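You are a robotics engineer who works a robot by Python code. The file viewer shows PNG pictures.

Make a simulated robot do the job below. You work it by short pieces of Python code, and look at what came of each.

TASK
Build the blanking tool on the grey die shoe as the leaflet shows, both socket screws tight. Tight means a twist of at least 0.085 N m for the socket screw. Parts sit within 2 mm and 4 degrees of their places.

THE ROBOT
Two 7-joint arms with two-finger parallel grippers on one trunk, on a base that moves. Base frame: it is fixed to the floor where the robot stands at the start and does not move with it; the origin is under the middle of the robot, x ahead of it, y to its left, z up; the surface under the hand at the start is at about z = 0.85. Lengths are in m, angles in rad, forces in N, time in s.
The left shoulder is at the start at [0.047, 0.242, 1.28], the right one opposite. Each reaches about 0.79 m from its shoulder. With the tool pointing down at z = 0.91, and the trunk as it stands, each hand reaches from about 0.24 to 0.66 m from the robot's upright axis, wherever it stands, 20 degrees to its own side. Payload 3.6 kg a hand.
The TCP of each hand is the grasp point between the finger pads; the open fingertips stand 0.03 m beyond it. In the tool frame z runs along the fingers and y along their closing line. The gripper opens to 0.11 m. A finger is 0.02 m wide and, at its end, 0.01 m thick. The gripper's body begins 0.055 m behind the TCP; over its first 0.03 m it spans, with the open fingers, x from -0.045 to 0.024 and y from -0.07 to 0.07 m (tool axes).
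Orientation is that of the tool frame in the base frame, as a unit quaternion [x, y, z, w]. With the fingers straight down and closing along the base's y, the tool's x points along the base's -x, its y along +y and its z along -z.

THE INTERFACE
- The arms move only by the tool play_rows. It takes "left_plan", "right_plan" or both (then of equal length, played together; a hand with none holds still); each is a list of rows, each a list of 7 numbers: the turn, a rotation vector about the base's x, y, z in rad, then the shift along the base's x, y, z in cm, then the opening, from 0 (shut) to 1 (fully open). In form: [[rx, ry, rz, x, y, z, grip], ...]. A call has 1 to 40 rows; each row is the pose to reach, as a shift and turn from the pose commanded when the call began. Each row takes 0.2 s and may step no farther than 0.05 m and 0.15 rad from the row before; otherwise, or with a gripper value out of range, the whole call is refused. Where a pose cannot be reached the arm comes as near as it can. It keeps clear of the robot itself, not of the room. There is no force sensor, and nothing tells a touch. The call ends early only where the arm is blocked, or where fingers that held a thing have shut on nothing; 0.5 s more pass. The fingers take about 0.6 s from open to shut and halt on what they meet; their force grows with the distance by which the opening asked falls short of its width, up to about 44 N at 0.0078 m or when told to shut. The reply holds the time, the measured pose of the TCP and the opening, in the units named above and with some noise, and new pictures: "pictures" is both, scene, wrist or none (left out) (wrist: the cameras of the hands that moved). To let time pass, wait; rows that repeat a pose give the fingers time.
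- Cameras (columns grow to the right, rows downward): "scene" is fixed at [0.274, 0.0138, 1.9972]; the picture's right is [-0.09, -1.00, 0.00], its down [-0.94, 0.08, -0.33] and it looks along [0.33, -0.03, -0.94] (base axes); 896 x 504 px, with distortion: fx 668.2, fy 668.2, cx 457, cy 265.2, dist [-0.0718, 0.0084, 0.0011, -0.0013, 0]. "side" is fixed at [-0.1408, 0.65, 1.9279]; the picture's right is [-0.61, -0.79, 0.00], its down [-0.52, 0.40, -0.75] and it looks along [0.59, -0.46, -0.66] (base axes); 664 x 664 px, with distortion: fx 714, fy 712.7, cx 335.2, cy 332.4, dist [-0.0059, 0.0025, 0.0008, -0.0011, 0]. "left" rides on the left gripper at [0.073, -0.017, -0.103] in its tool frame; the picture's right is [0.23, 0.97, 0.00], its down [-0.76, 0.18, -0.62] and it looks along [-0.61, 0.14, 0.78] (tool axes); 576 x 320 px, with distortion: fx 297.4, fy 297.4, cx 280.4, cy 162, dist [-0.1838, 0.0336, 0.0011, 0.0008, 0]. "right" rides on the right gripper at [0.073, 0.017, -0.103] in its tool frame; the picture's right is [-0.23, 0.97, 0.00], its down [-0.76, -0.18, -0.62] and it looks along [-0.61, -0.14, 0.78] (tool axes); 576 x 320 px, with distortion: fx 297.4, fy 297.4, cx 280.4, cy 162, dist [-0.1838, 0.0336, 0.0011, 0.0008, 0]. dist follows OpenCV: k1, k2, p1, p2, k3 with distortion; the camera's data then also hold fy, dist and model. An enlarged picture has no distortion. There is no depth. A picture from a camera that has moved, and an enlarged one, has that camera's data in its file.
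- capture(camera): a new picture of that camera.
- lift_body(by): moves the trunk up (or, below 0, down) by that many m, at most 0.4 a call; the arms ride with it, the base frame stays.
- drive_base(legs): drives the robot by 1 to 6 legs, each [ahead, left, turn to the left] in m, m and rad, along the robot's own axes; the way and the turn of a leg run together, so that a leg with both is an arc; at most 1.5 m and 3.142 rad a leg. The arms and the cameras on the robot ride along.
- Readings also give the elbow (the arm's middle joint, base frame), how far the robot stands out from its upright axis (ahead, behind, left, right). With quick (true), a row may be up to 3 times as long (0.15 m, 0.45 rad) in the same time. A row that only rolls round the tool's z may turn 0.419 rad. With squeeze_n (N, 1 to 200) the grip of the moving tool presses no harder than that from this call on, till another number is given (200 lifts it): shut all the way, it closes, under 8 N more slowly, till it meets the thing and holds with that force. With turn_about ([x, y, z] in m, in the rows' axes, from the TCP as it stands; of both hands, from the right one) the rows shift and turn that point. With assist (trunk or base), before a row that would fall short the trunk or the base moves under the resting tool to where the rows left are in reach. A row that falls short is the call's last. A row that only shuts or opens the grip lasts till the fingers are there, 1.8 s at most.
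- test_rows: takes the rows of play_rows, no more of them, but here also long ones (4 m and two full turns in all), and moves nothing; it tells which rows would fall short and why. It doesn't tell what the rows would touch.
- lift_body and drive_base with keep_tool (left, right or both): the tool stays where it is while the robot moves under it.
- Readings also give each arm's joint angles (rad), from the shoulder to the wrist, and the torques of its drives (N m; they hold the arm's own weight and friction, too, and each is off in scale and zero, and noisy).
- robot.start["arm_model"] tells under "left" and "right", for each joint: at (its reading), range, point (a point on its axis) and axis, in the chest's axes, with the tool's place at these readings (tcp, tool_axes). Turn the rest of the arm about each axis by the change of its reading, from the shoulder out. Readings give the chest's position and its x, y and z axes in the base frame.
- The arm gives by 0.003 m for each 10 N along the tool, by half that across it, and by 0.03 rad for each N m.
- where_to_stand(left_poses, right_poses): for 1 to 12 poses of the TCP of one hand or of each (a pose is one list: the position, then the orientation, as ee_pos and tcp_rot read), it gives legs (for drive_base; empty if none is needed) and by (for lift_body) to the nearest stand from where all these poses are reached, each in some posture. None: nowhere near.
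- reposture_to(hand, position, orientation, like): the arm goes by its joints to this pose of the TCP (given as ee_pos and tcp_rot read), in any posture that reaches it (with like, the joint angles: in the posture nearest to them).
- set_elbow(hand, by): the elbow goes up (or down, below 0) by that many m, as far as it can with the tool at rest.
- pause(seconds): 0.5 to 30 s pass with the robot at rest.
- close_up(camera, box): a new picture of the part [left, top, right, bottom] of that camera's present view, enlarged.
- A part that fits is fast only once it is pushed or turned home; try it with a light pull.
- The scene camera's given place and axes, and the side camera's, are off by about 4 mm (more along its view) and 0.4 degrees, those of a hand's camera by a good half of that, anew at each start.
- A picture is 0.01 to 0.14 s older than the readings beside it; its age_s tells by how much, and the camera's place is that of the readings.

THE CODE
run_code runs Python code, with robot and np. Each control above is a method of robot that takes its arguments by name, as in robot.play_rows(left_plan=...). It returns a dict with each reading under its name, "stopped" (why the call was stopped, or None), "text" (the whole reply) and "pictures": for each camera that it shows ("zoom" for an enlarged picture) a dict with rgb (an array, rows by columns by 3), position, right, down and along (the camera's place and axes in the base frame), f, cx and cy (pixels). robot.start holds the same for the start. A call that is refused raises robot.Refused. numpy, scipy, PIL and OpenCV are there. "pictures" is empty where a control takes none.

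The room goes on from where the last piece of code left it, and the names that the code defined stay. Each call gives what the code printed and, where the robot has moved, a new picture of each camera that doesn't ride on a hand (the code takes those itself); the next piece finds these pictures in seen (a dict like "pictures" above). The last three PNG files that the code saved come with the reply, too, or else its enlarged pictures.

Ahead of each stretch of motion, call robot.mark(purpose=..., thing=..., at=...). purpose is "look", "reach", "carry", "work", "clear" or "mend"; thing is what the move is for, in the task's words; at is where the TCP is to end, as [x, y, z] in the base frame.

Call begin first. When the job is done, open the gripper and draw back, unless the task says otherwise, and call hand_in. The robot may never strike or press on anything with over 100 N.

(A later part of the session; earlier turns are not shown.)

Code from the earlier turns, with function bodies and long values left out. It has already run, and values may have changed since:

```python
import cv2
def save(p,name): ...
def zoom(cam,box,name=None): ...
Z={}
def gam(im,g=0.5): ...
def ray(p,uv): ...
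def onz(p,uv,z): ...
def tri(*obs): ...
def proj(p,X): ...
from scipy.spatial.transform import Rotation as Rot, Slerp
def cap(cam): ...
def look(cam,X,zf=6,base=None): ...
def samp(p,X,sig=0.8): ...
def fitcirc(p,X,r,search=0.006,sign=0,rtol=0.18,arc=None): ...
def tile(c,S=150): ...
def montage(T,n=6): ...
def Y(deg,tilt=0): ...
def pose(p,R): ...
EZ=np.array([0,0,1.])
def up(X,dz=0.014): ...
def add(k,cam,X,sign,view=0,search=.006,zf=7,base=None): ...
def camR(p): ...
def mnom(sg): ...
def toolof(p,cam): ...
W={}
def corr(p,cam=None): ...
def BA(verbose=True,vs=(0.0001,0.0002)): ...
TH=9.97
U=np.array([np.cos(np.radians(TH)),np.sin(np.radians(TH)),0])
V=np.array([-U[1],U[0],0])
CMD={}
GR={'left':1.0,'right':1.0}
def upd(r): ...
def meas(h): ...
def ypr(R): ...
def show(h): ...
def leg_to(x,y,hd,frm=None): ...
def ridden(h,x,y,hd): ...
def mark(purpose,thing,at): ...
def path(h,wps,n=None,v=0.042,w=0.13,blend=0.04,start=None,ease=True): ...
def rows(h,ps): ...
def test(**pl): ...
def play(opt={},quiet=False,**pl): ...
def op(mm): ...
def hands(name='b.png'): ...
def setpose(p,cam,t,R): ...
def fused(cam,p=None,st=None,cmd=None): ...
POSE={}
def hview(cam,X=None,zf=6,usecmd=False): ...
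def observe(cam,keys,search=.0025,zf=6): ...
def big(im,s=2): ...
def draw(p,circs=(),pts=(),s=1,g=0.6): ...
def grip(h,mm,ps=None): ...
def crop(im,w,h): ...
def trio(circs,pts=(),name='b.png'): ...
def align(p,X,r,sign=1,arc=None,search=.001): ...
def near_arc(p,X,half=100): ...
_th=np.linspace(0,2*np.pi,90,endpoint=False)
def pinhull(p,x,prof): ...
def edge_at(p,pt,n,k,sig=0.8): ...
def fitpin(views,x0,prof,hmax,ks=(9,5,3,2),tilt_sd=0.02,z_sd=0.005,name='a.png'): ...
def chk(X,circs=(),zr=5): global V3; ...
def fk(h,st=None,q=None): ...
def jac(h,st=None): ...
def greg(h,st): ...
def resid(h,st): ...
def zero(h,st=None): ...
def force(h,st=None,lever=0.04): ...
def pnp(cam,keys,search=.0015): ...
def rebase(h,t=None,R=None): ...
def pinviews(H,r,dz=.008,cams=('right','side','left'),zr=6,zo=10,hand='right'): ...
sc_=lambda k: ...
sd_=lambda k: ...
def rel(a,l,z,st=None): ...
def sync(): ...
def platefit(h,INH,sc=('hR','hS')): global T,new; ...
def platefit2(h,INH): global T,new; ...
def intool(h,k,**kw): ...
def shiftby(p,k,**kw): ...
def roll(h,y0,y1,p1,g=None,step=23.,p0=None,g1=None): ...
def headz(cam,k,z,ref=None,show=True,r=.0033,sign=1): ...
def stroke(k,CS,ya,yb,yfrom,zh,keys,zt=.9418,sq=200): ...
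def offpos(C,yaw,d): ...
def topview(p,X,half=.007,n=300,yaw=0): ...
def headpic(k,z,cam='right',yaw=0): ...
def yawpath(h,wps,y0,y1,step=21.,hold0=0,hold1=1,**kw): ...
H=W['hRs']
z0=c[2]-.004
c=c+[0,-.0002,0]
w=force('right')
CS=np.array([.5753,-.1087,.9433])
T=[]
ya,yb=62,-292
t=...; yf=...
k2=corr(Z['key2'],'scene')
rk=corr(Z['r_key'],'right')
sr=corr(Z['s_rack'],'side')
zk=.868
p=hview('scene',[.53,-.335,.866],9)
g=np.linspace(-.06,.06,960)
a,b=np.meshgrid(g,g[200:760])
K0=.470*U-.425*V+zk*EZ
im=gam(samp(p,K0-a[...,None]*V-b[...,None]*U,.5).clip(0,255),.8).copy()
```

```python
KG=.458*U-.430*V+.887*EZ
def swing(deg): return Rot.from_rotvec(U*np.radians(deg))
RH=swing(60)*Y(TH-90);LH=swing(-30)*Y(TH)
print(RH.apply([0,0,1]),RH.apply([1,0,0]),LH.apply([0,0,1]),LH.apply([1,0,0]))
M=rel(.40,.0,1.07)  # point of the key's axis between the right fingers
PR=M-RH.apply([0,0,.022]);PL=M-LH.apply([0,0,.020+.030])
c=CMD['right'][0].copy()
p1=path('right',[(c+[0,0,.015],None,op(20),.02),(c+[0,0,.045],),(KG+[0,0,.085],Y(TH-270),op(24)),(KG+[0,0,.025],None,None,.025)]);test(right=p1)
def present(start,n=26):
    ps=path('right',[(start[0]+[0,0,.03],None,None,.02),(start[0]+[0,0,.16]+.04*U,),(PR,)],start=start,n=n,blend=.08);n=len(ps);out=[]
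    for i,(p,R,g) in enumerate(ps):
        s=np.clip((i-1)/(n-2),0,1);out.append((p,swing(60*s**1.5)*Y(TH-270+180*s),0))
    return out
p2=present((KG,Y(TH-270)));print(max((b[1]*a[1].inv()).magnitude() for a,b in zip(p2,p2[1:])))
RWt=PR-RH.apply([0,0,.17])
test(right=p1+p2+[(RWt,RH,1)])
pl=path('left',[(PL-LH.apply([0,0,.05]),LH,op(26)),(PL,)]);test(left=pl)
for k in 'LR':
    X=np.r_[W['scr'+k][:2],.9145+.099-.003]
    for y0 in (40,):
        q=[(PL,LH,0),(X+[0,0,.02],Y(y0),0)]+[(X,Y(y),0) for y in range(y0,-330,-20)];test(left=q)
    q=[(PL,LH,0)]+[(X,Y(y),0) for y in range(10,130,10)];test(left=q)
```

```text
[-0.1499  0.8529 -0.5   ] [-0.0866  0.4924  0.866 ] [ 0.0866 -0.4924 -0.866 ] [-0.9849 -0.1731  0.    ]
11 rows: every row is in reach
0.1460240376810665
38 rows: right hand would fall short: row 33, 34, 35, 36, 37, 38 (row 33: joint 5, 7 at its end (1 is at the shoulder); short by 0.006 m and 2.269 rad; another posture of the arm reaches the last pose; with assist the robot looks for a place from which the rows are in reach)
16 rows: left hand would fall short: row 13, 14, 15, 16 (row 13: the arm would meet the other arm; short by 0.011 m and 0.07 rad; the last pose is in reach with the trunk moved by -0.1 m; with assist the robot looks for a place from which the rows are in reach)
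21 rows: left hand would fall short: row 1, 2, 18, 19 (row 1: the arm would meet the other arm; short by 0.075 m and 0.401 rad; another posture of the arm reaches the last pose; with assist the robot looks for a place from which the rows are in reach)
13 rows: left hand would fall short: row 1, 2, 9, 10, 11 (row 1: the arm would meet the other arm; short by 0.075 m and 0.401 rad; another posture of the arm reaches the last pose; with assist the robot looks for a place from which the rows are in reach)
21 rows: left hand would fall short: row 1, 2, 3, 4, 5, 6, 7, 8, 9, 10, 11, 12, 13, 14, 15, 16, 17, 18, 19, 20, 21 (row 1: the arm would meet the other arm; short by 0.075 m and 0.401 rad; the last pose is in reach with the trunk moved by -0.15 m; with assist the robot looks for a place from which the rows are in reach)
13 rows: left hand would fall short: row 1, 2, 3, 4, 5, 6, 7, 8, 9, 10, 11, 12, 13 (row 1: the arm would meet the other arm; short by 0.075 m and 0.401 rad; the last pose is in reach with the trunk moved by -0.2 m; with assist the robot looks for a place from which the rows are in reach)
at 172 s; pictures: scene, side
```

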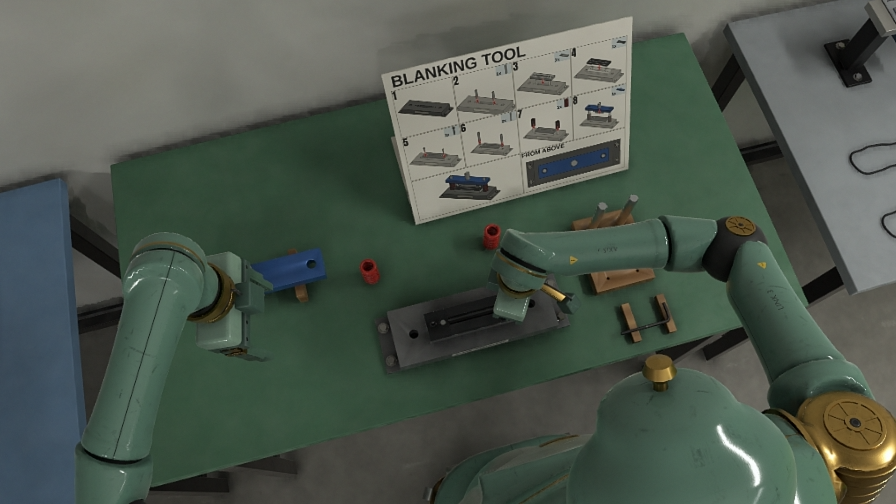

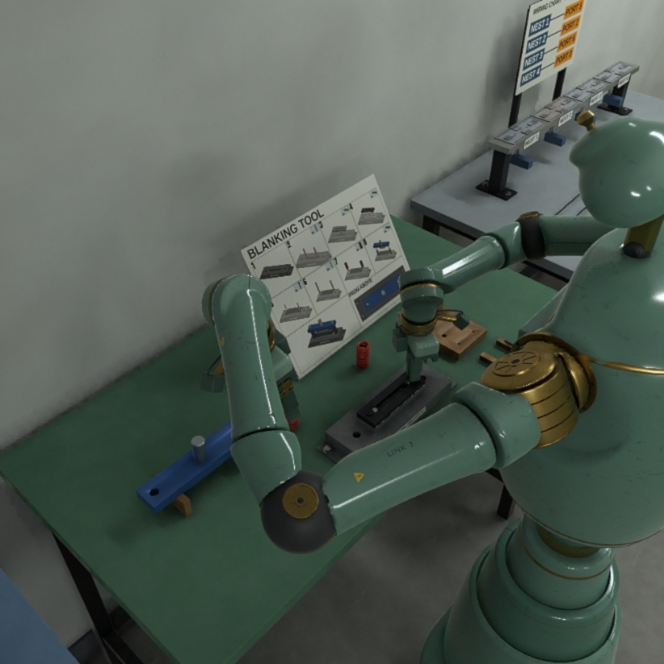

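```python
def rows(h,ps):
    p0,Ra=CMD[h];out=[];last=np.zeros(3)
    for p,R,g in ps:
        v=(R*Ra.inv()).as_rotvec();a=np.linalg.norm(v)
        if a>1e-6: v=min([v/a*(a+2*np.pi*k) for k in(-1,0,1)],key=lambda u:np.linalg.norm(u-last))
        last=v;out.append([float(x) for x in np.r_[v,(p-p0)*100,np.clip(g,0,1)]])
    return out
r=test(right=p1+p2+[(RWt,RH,1)]);print(r.keys())
pr=p1[2::4]+p2[3::3]+[p2[-1]];n=len(pr)
L0=(CMD['left'][0],CMD['left'][1],GR['left'])
test(right=pr,left=[L0]*n+pl)
for k in 'LR':
    X=np.r_[W['scr'+k][:2],.9145+.099-.003]
    test(right=pr+[pr[-1]]*4+[(RWt,RH,1)],left=[L0]*n+pl[3::4]+[pl[-1]]+[(X+[0,0,.02],Y(10),0)]+[(X,Y(y),0) for y in [30,40,50,60,70,80,0,-80,-160,-220,-240,-250,-260,-270,-280,-290,-300]])
print(n+6)
```

```text
38 rows: every row is in reach
dict_keys(['stopped', 'text', 'every row is in reach', 'pictures'])
28 rows: every row is in reach
35 rows: every row is in reach
35 rows: every row is in reach
18
at 172 s; pictures: scene, side
```

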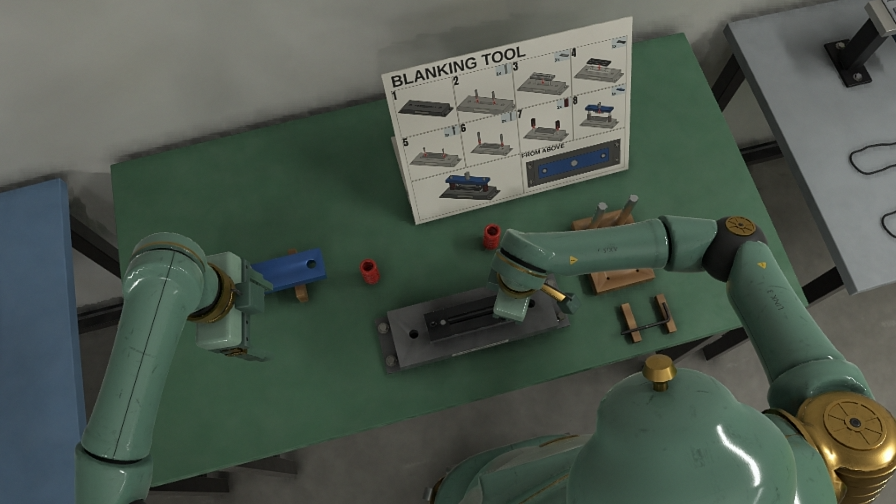

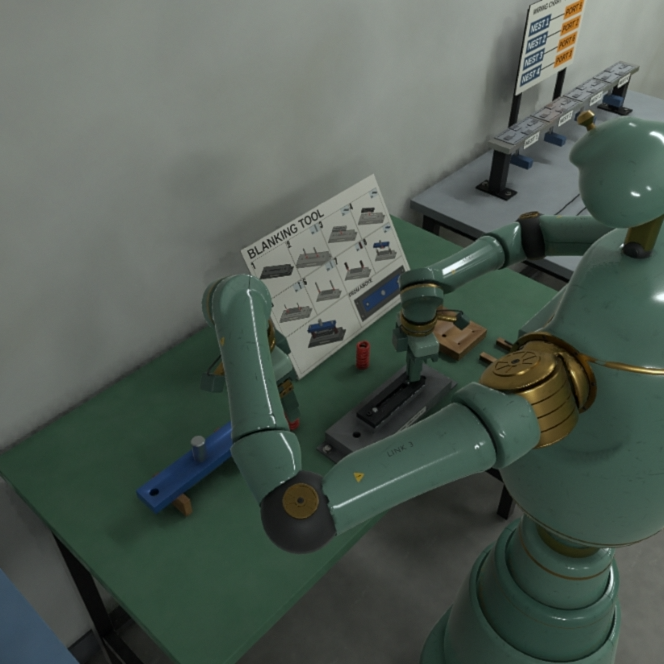

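```python
c=CMD['right'][0].copy();mark('clear','socket screw',c+[0,0,.03])
play(right=grip('right',18),quiet=True)
mark('reach','hex key',KG)
play(right=path('right',[(c+[0,0,.015],None,op(20),.02),(c+[0,0,.045],),(KG+[0,0,.085],Y(TH-270),op(24)),(KG+[0,0,.022],None,None,.025)]))
T=[];headz('side','R',.915);headz('left','R',.915,'tR');save(montage(T),'a.png')
KA=lambda v,z=.8675:.458*U+v*V+z*EZ
p=hview('right',KA(-.42),2.2);save(draw(p,pts=[KA(v) for v in(-.3808,-.40,-.428,-.45,-.462)],s=2),'b.png')
```

```text
{"right joints allow a turn about the tool's z of": [0.175, -6.283]}
{"right joints allow a turn about the tool's z of": [0.873, -5.934]}
right t=175.2 read [ 527.5 -347.2  909.6] cam [ 526.12 -345.47  910.15] [100.14  -0.21   0.05] cmd [ 525.53 -344.21  909.  ] [99.97  0.    0.  ] open 0.0239 
   q [1.052, 1.033, -1.606, 2.26, -2.646, 1.62, 2.381] tau [9.16, 5.03, 5.23, 2.97, -0.24, 0.04, 0.08]
  head R by side z 913.99 gap 0.5 side [0.01 0.01] dia 5.21
shift left tR [ 0.37 -1.83  0.  ] 0.118
  head R by left z 914.44 gap 0.95 side [0.12 0.02] dia 5.92
at 175 s; pictures: scene, side, a.png, b.png
```

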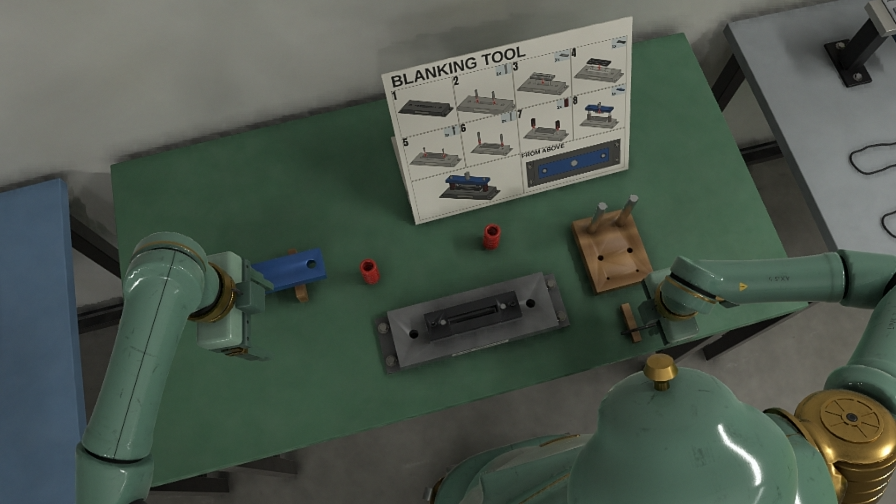

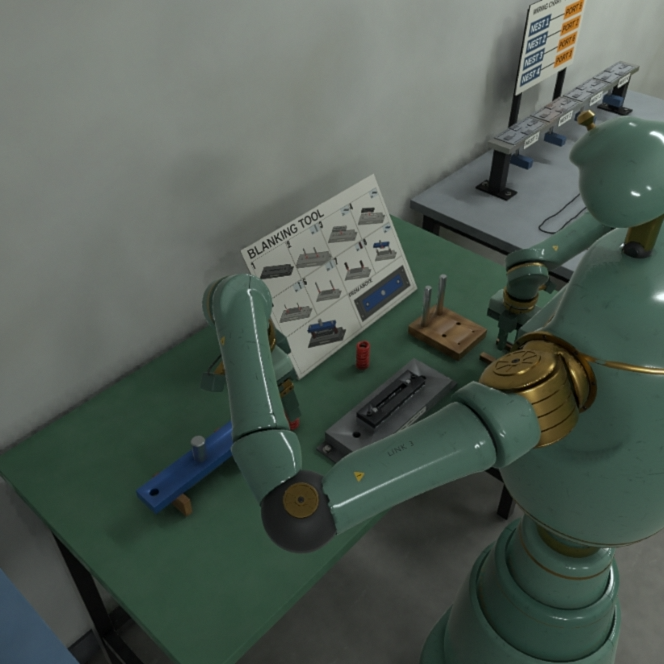

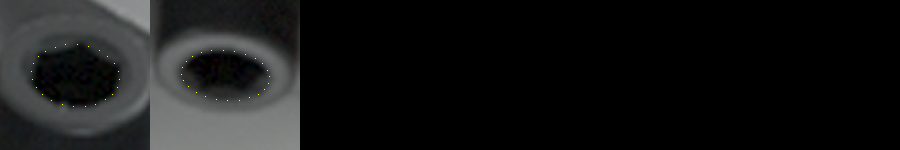

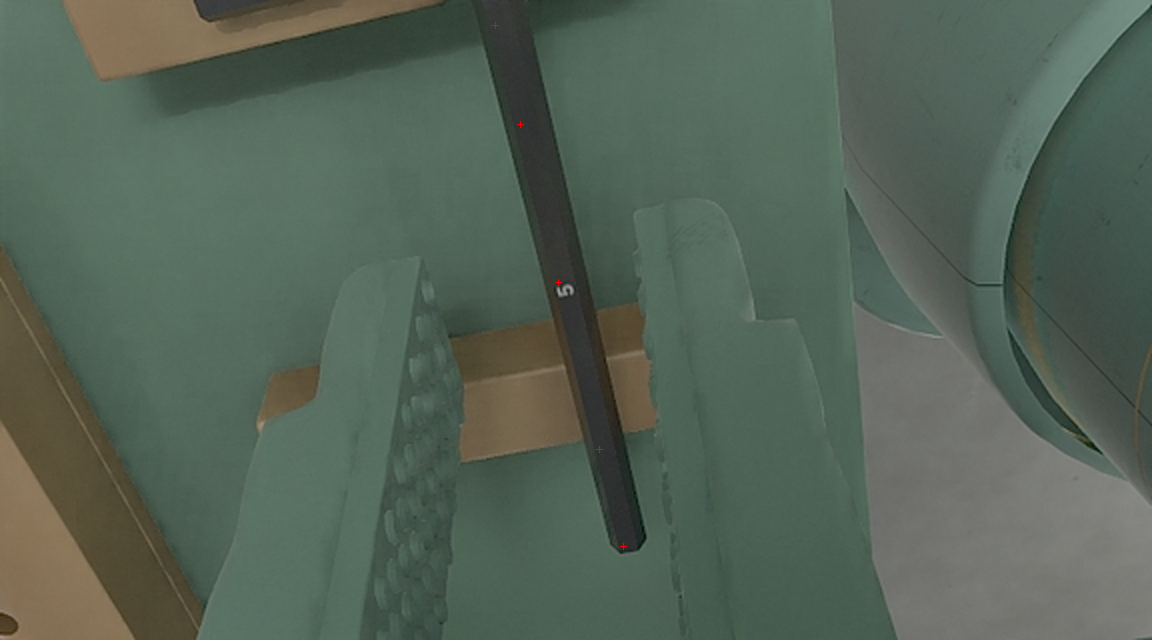

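```python
rebase('right',fused('right')[0]+.0003*U)
ps=path('right',[(KG,None,op(14),.012)]);ps+=grip('right',0,ps)
play(right=ps,opt=dict(squeeze_n=20))
p=hview('right',KA(-.43),1.7);save(draw(p,pts=[KA(v) for v in(-.3808,-.40,-.428,-.45,-.462)]+[KA(-.473)+.033*U],s=2),'b.png');Z['keygrip']=p;KGP=POSE['right']
```

```text
{"right joints allow a turn about the tool's z of": [0.873, -5.934]}
right t=177.2 read [ 525.  -344.   885.2] cam [ 525.57 -343.18  886.97] [100.13  -0.17   0.15] cmd [ 525.53 -344.21  887.  ] [99.97  0.    0.  ] open 0.0048 
   q [1.0, 1.002, -1.616, 2.206, -2.679, 1.576, 2.396] tau [9.63, 4.4, 5.19, 2.94, -0.16, 0.09, 0.04]
at 177 s; pictures: scene, side, b.png
```

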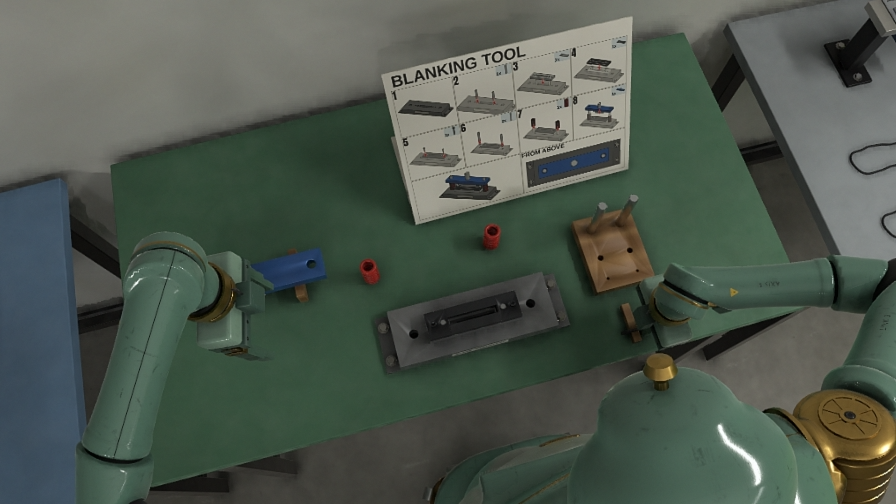

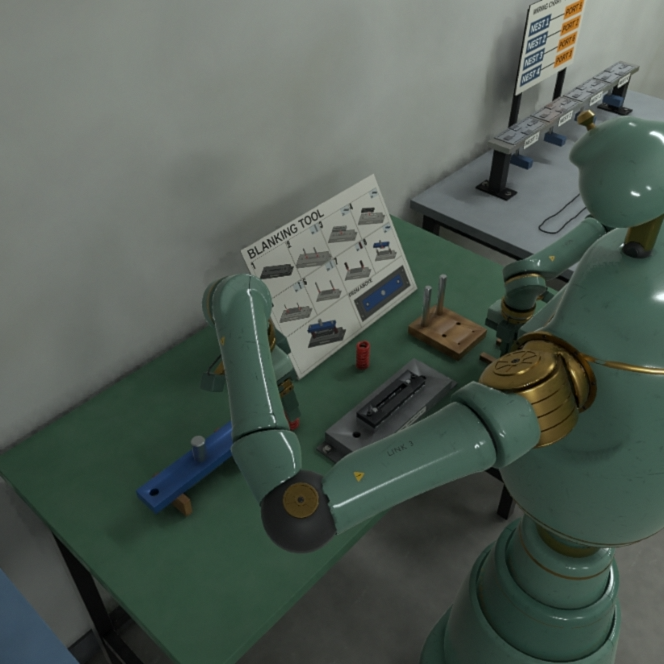

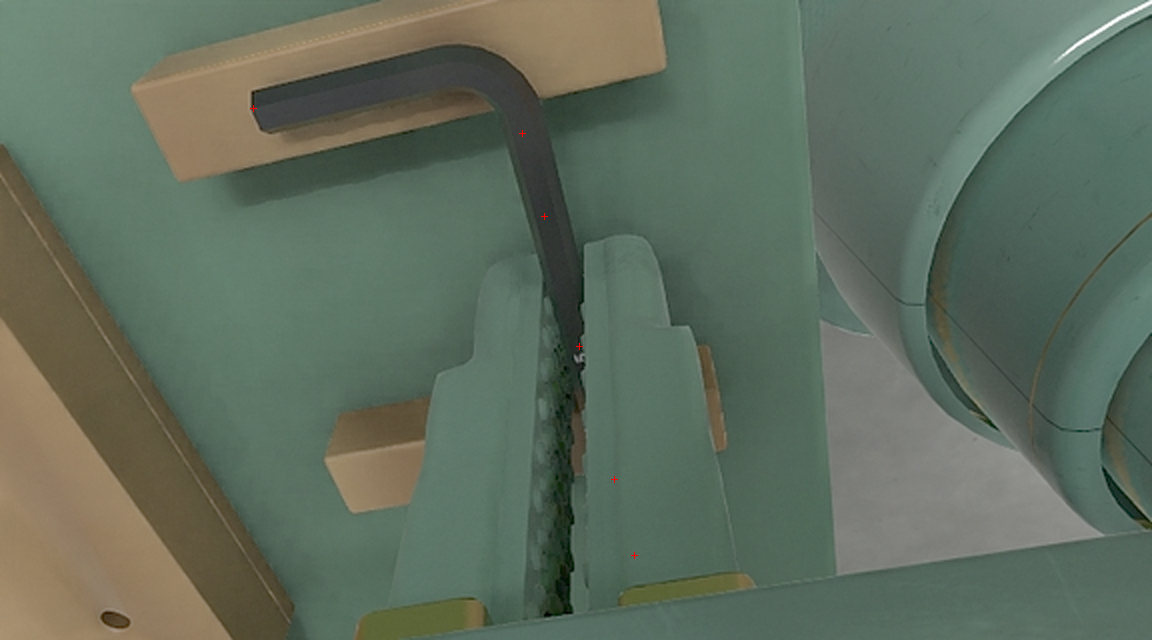

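```python
rebase('left');PR=M-RH.apply([0,0,.0211])
p2=present(CMD['right']);pl=path('left',[(PL-LH.apply([0,0,.09]),LH,op(26)),(PL-LH.apply([0,0,.040]),None,None,.02)],n=len(p2));print(len(p2),len(pl))
test(right=p2,left=pl)
mark('carry','hex key',PR)
play(right=p2,left=pl)
def keypts(t,R):  # key's axis points from the right hand's pose: tip, middle, corner, short tip
    return [t+R.apply(v) for v in([-.0492,0,.0211],[0,0,.0211],[.02,0,.0211],[.032,0,.0211],[.043,-.010,.0211],[.043,-.033,.0211])]
KP=keypts(*fused('right'))
save(np.vstack([np.hstack([draw(hview('right',KP[2],1.7),pts=KP),draw(hview('left',KP[2],2.5),pts=KP)])]),'a.png')
save(np.hstack([crop(draw(hview('scene',KP[2],6),pts=KP),600,500),crop(draw(hview('side',KP[2],6),pts=KP),600,500)]),'b.png')
```

```text
26 26
26 rows: every row is in reach
{"left joints allow a turn about the tool's z of": [5.411, -2.094], "right joints allow a turn about the tool's z of": [3.84, -2.094]}
right t=183.0 read [ 589.7 -118.9 1077.9] cam [ 588.33 -118.8  1080.05] [-80.08  59.94   0.13] cmd [ 589.9  -119.72 1080.55] [-80.03  60.     0.  ] open 0.0048 
   q [1.178, 0.782, -1.356, 2.018, -1.578, 0.766, -0.838] tau [13.48, 2.88, 7.07, 2.13, 0.16, -0.36, 0.07]
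left t=183.0 read [ 578.2  -58.1 1148. ] cam [ 579.02  -57.77 1148.57] [ 10.07  -0.02 -29.77] cmd [ 578.94  -57.41 1147.94] [  9.97  -0.   -30.  ] open 0.0276 
   q [1.47, 0.635, -1.248, 2.03, 2.101, -1.569, 1.834] tau [11.36, 0.78, 6.96, 0.57, 0.21, 0.33, -0.04]
at 183 s; pictures: scene, side, a.png, b.png
```

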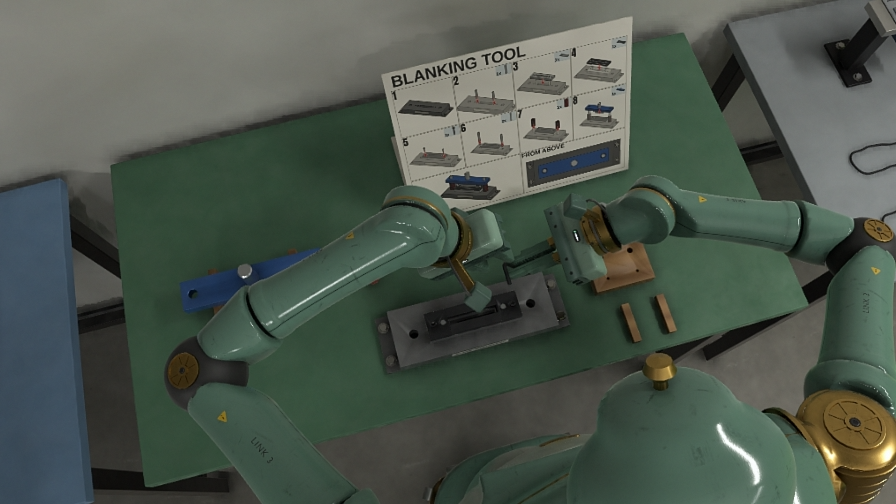

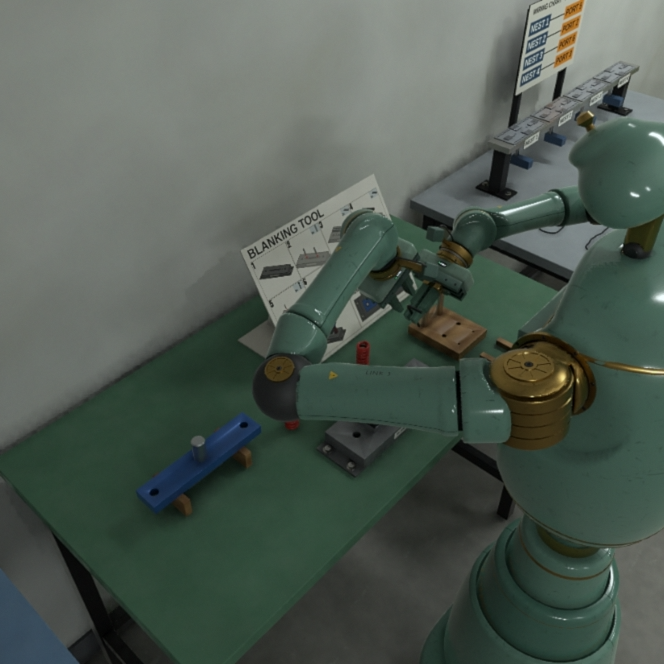

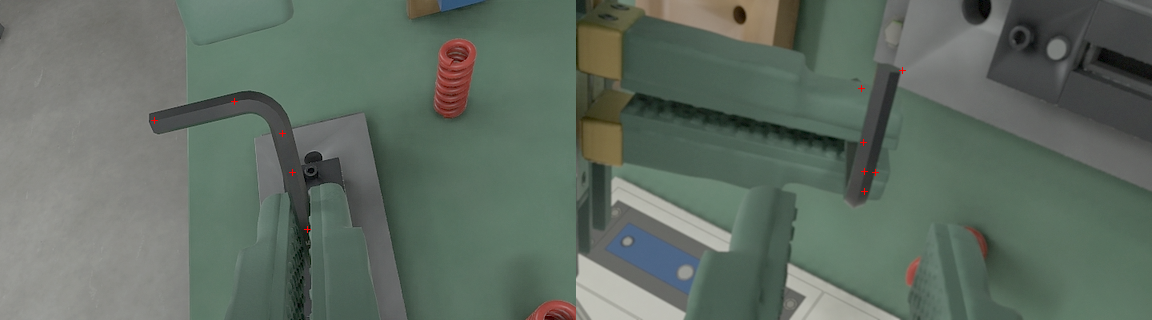

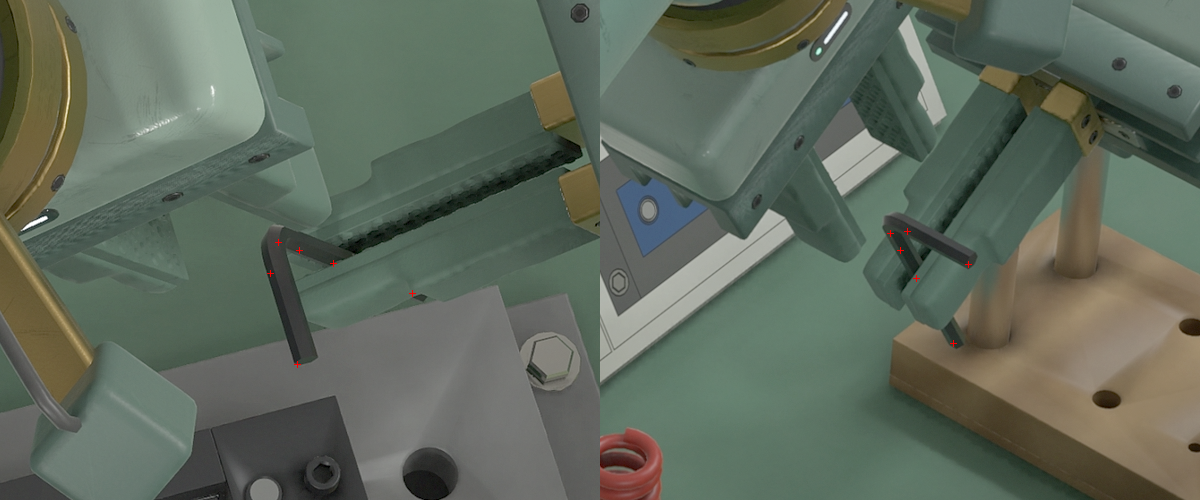

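```python
tl,Rl=fused('left');print((Rl.inv().apply(np.array(KP)-tl)*1000).round(1))
v=Rl.inv().apply(KP[2]-tl)+[0,-.0022,-.030]
mark('reach','hex key',PL)
c=CMD['left'][0]+Rl.apply(v)
play(left=path('left',[(c,None,op(16),.012)]));zero('left');zero('right')
tl,Rl=fused('left');AX=[tl+Rl.apply([0,0,z]) for z in(.01,.03,.04,.07,.099)]
save(np.vstack([np.hstack([draw(hview('right',AX[1],3),pts=AX),draw(hview('left',AX[1],3),pts=AX)])]),'a.png')
save(np.hstack([crop(draw(hview('scene',AX[2],7),pts=AX),600,500),crop(draw(hview('side',AX[2],7),pts=AX),600,500)]),'b.png')
```

```text
[[  0.4   1.6 140.2]
 [  0.3   1.9  91. ]
 [  0.3   2.   71. ]
 [  0.2   2.1  59. ]
 [ 10.2   2.2  48. ]
 [ 33.2   2.3  47.9]]
{"left joints allow a turn about the tool's z of": [5.411, -1.222]}
left t=184.9 read [ 581.7  -78.3 1111.8] cam [ 580.95  -77.55 1112.12] [ 10.1    0.23 -29.85] cmd [ 582.28  -77.66 1112.47] [  9.97  -0.   -30.  ] open 0.0156 
   q [1.374, 0.572, -1.265, 2.012, 1.974, -1.539, 1.841] tau [12.24, 0.7, 6.56, 1.54, 0.14, 0.35, 0.05]
at 185 s; pictures: scene, side, a.png, b.png
```

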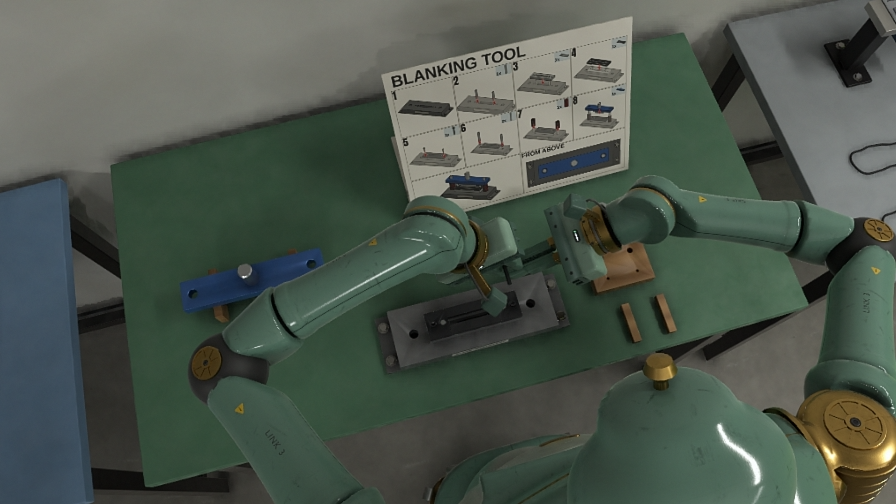

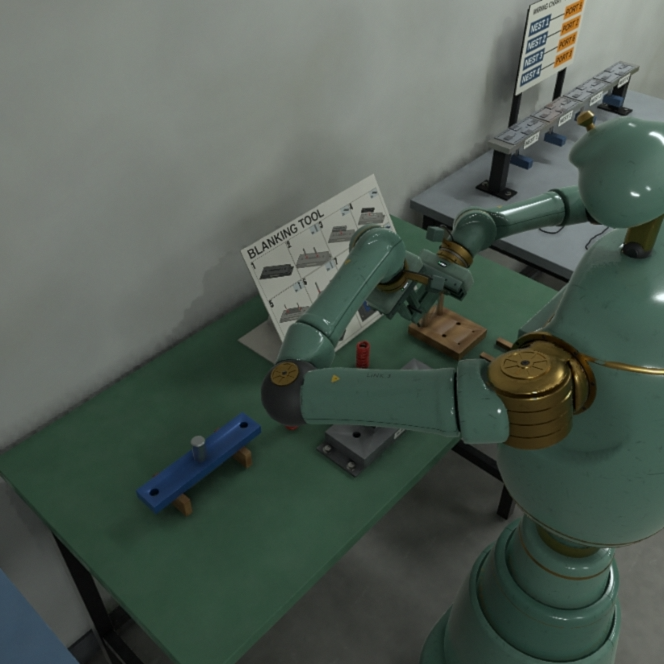

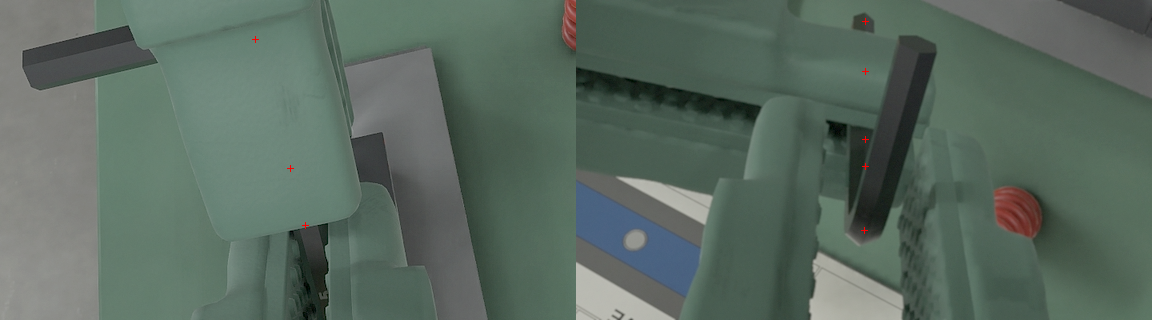

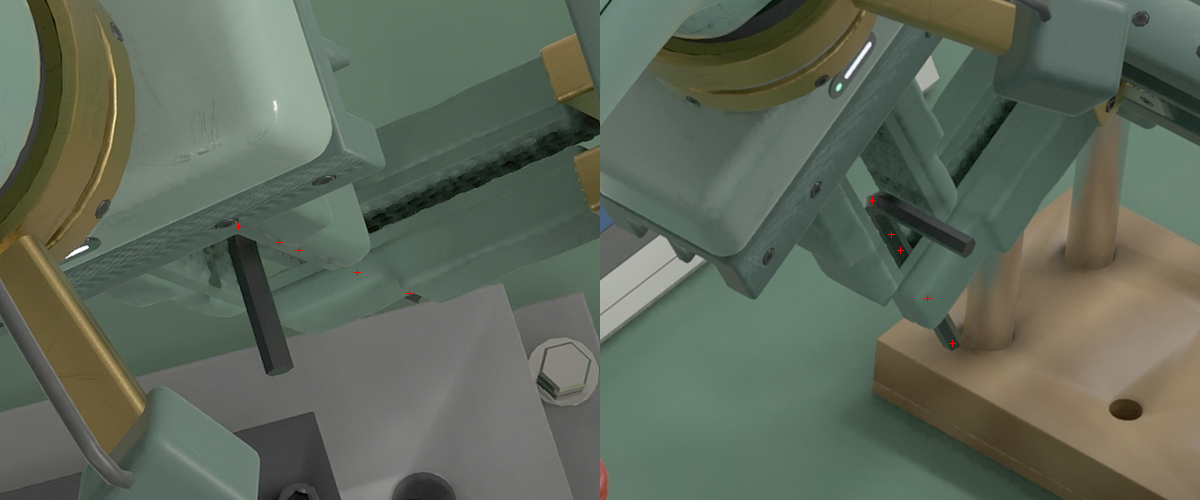

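```python
play(left=grip('left',0),opt=dict(squeeze_n=200));force('left')
HOVER=(fused('left'),fused('right'))
play(right=grip('right',22))
ims=[]
for k in 'LR':
    X=np.r_[W['scr'+k][:2],.9145]
    for cam in('scene','left'):
        ims.append(topview(hview(cam,X,12 if cam=='scene' else 7),X,n=330))
save(np.hstack(ims),'a.png')
tl,Rl=fused('left');AX=[tl+Rl.apply([0,0,z]) for z in(.01,.03,.04,.07,.099)]
save(np.hstack([draw(hview('right',AX[3],3),pts=AX),draw(hview('left',AX[3],4),pts=AX)]),'b.png')
```

```text
{"left joints allow a turn about the tool's z of": [5.411, -1.222]}
left t=185.4 read [ 581.3  -78.1 1111.7] cam [ 581.22  -78.91 1112.66] [ 10.01   0.19 -30.  ] cmd [ 582.28  -77.66 1112.47] [  9.97  -0.   -30.  ] open 0.0041 
   q [1.372, 0.576, -1.264, 2.014, 1.972, -1.538, 1.84] tau [10.78, 0.47, 6.95, 1.23, 0.23, 0.32, 0.0]
  force on left [-0.7 -0.2  0.6] moment [ 0.11 -0.18  0.17]
{"right joints allow a turn about the tool's z of": [3.84, -2.094]}
right t=186.0 read [ 589.8 -119.5 1078. ] cam [ 588.81 -118.98 1076.7 ] [-80.01  59.88   0.08] cmd [ 589.9  -119.72 1080.55] [-80.03  60.     0.  ] open 0.0217 
   q [1.175, 0.78, -1.356, 2.012, -1.573, 0.766, -0.846] tau [13.49, 2.2, 6.86, 2.18, 0.07, -0.38, 0.08]
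at 186 s; pictures: scene, side, a.png, b.png
```

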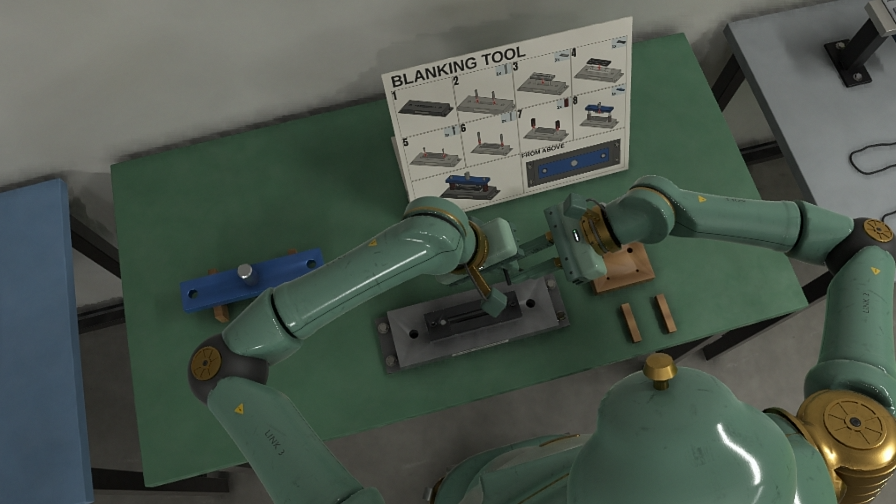

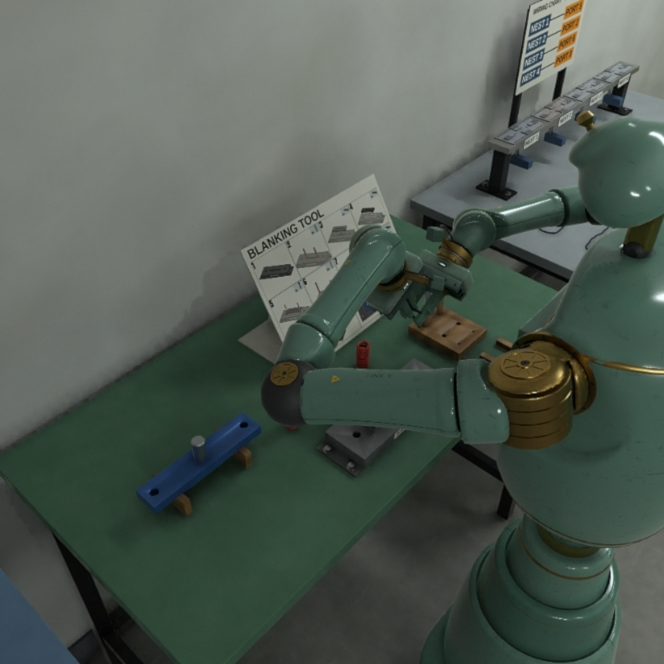

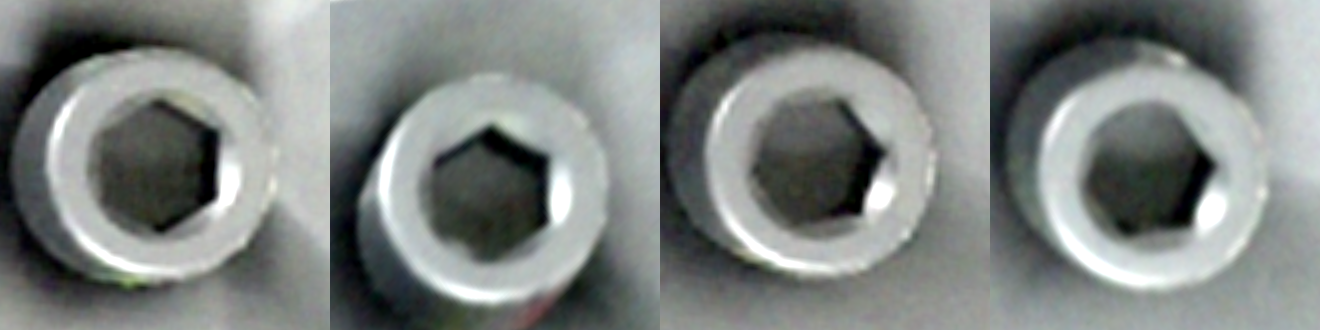

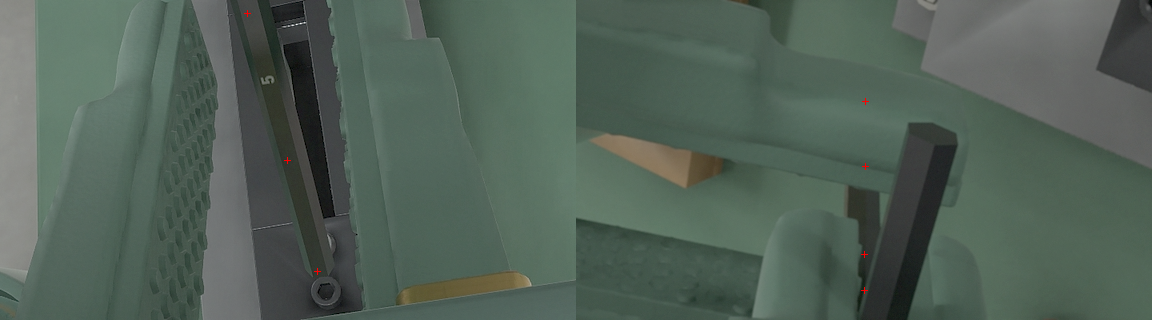

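```python
rebase('left');HR=np.r_[W['scrR'][:2],.9148];HL=np.r_[W['scrL'][:2],.9145]
cr=CMD['right'][0];RWt=rel(.40,-.21,1.13)
pl=path('left',[(HR+[0,0,.099+.03],Y(70)),(HR+[0,0,.099+.007],None,None,.015)])
pr=path('right',[(cr-RH.apply([0,0,.05]),None,op(40)),(RWt,swing(65)*Y(TH-90),op(80))],n=8)
pl=[(CMD['left'][0],CMD['left'][1],0)]*1+pl
test(right=pr,left=pl)
mark('carry','hex key',HR+[0,0,.096])
play(right=pr,left=pl);zero('left')
def keyviews(Hc):
    tl,Rl=fused('left');tip=tl+Rl.apply([0,0,.099])
    vs=[hview(c_,Hc+[0,0,.006],6 if c_=='left' else 10) for c_ in('left','right','scene','side')]
    save(montage([crop(draw(v,[(Hc,.0033)],pts=[tip],s=2,g=.5),600,500) for v in vs],2),'b.png');return vs,tip
vs,tip=keyviews(HR)
```

```text
13 rows: every row is in reach
{"left joints allow a turn about the tool's z of": [6.283, -0.698], "right joints allow a turn about the tool's z of": [4.712, -1.396]}
right t=189.0 read [ 623.  -307.8 1127.4] cam [ 622.07 -306.79 1129.09] [-80.18  64.75  -0.29] cmd [ 622.26 -308.7  1130.  ] [-80.03  65.     0.  ] open 0.0799 
   q [1.065, 1.269, -1.122, 1.948, -1.012, 1.148, -1.62] tau [9.98, 6.35, 7.36, 0.92, 0.56, 0.13, 0.03]
left t=189.0 read [ 575.4 -108.5 1022. ] cam [ 577.12 -108.13 1021.9 ] [70.29 -0.24 -0.06] cmd [ 575.99 -109.3  1020.8 ] [70.  0.  0.] open 0.004 
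   q [1.834, 0.133, -1.993, 1.772, 2.066, -1.36, 3.014] tau [12.75, 0.9, 6.66, -0.5, 0.02, -0.07, 0.0]
at 189 s; pictures: scene, side, b.png
```

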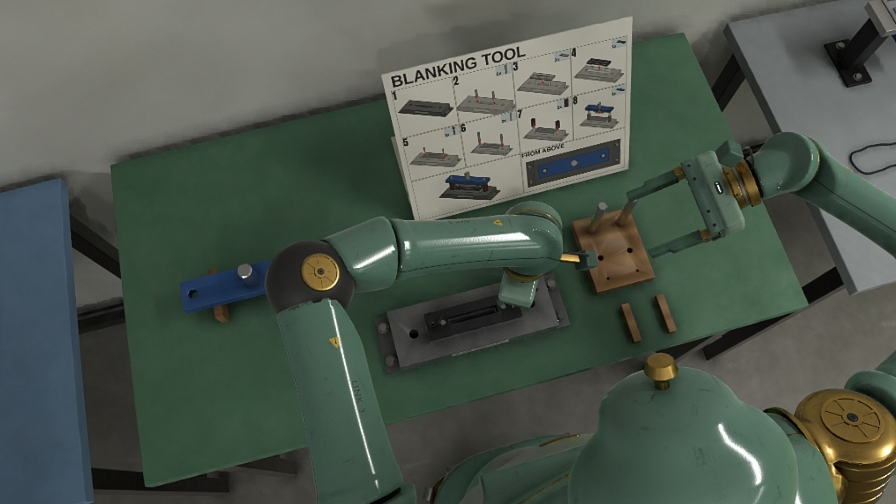

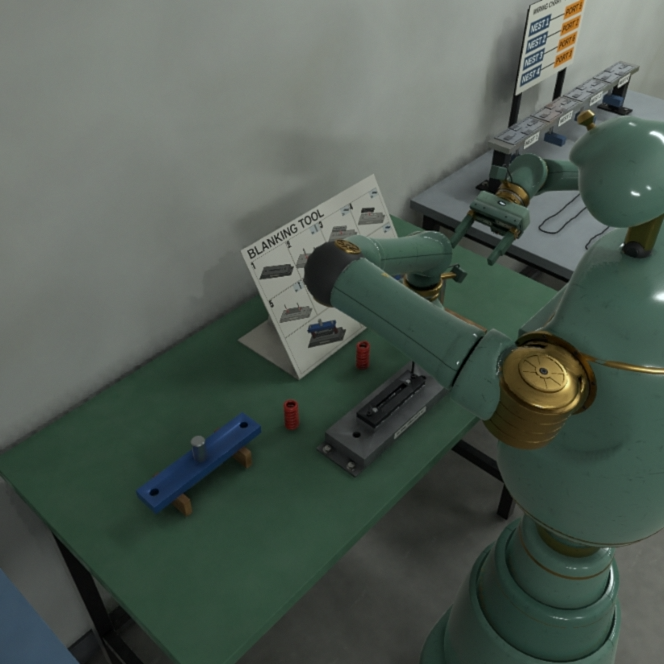

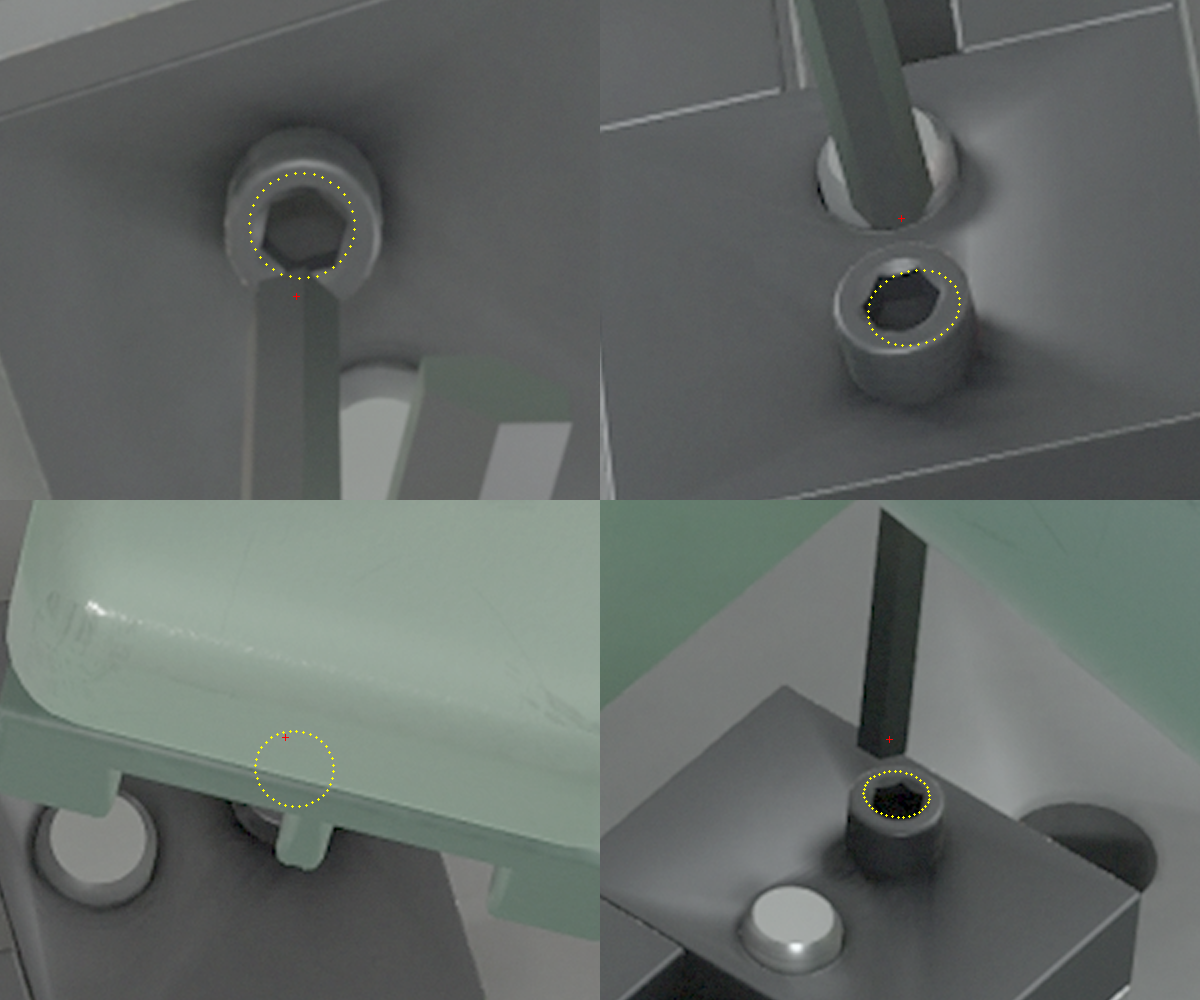

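```python
def fitkey(vs,x0,yaw,hmax,**kw):
    global _th
    old=_th;_th=np.radians(yaw+np.arange(6)*60.)
    try: return fitpin(vs,x0,[(0,.00287),(.06,.00287)],hmax,**kw)
    finally: _th=old
def alignhead(p,Hc,name=None):
    x=fitpin([p],Hc-[0,0,.006],[(0,.0048),(.0003,.005),(.0056,.005),(.006,.0046)],[.01],ks=(8,4,2,2),tilt_sd=.0001,z_sd=.00001,name=name)
    q=dict(p);d=Hc-[0,0,.006]-x[:3];q['position']=p['position']+d;print('  shift',p['cam'],(d*1000).round(2));return q
q=alignhead(vs[3],HR,'c.png');d=q['position']-vs[3]['position'];o=HR-vs[3]['position'];dz=(d[:2]@o[:2])/(o[:2]@o[:2])*o[2];print('head z by side',HR[2]+dz);HR[2]+=dz
v3=[alignhead(vs[0],HR,'b.png'),alignhead(vs[1],HR,'c.png'),vs[3]]
x=fitkey(v3,tip+[0,.0005,-.0005],70.3,[.03,.025,.03],ks=(6,4,2,2),tilt_sd=.005);print((x[:3]-HR)*1000)
```

```text
pin tip [ 575.61 -109.02  908.8 ] lean deg [-0.  0.] res px 0.61
  shift side [ 0.38 -0.28  0.  ]
head z by side 0.914346661671746
pin tip [ 576.01 -108.41  908.35] lean deg [ 0. -0.] res px 0.27
  shift left [-0.02 -0.89  0.  ]
pin tip [ 576.26 -110.19  908.35] lean deg [0. 0.] res px 0.61
  shift right [-0.26  0.89 -0.  ]
pin tip [ 576.45 -107.04  921.89] lean deg [-0.16  0.01] res px 0.78
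[0.4573 2.2572 7.54  ]
at 189 s; pictures: b.png, c.png, a.png
```

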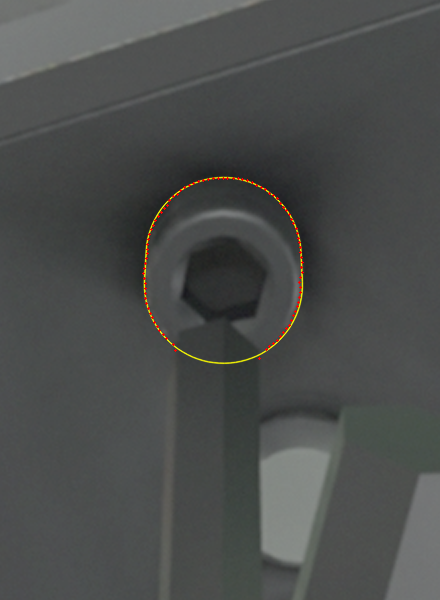

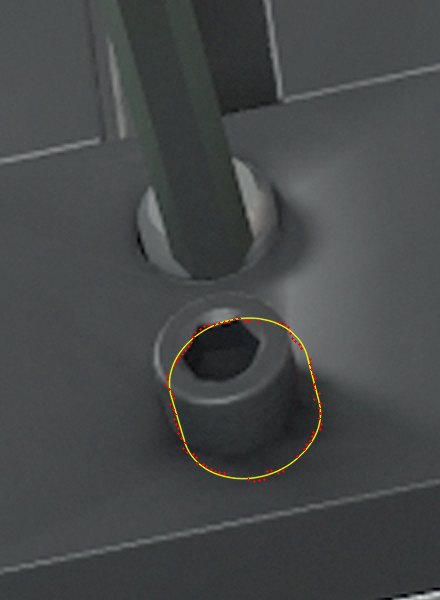

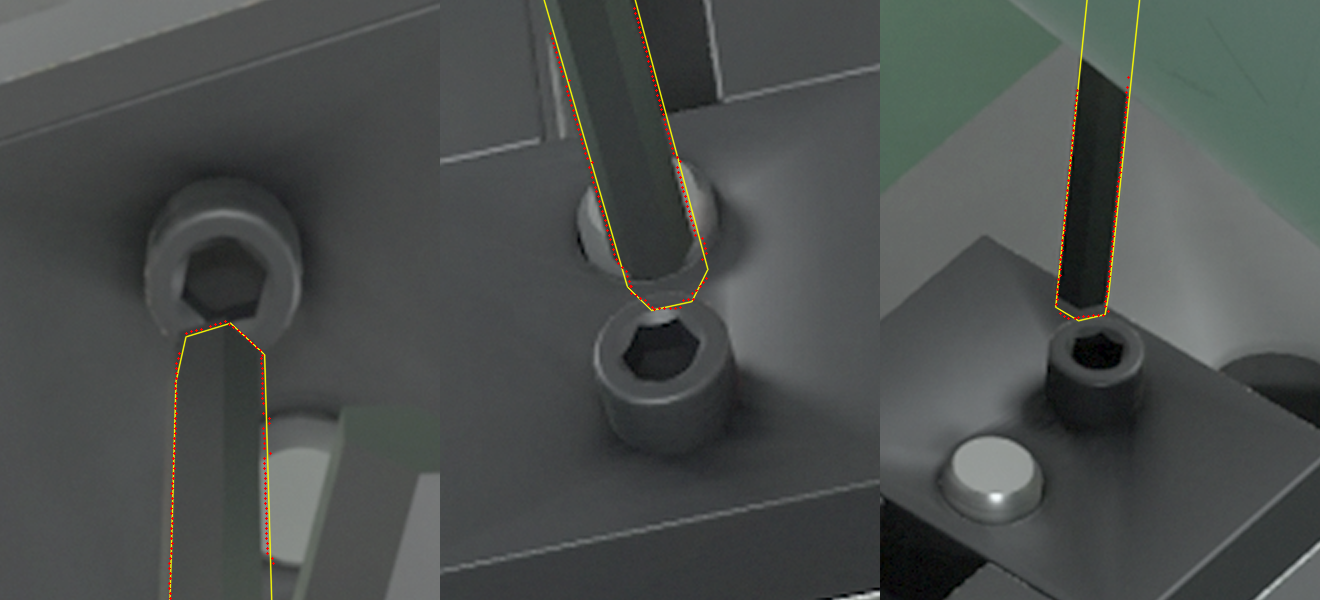

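```python
HR[2]=.91442
v3=[alignhead(vs[0],HR),alignhead(shiftby(vs[1],'pilR'),HR,'c.png'),vs[3]]
x=fitkey([v3[0],v3[2]],x[:3],70.3,[.03,.03],ks=(3,2,2),tilt_sd=.005);print((x[:3]-HR)*1000)
x=fitkey(v3,x[:3],70.3,[.03,.025,.03],ks=(3,2,2),tilt_sd=.005);print((x[:3]-HR)*1000)
```

```text
pin tip [ 576.01 -108.43  908.42] lean deg [ 0. -0.] res px 0.27
  shift left [-0.01 -0.87  0.  ]
shift right pilR [ 1.22 -1.36  0.  ] 0.04
pin tip [ 576.01 -109.22  908.42] lean deg [-0. -0.] res px 0.49
  shift right [-0.02 -0.08  0.  ]
pin tip [ 576.77 -107.27  921.53] lean deg [-0.69  0.66] res px 0.56
[0.7763 2.031  7.1054]
pin tip [ 576.85 -107.32  921.78] lean deg [ 0.09 -0.07] res px 0.49
[0.8526 1.9804 7.3641]
at 189 s; pictures: c.png, a.png
```

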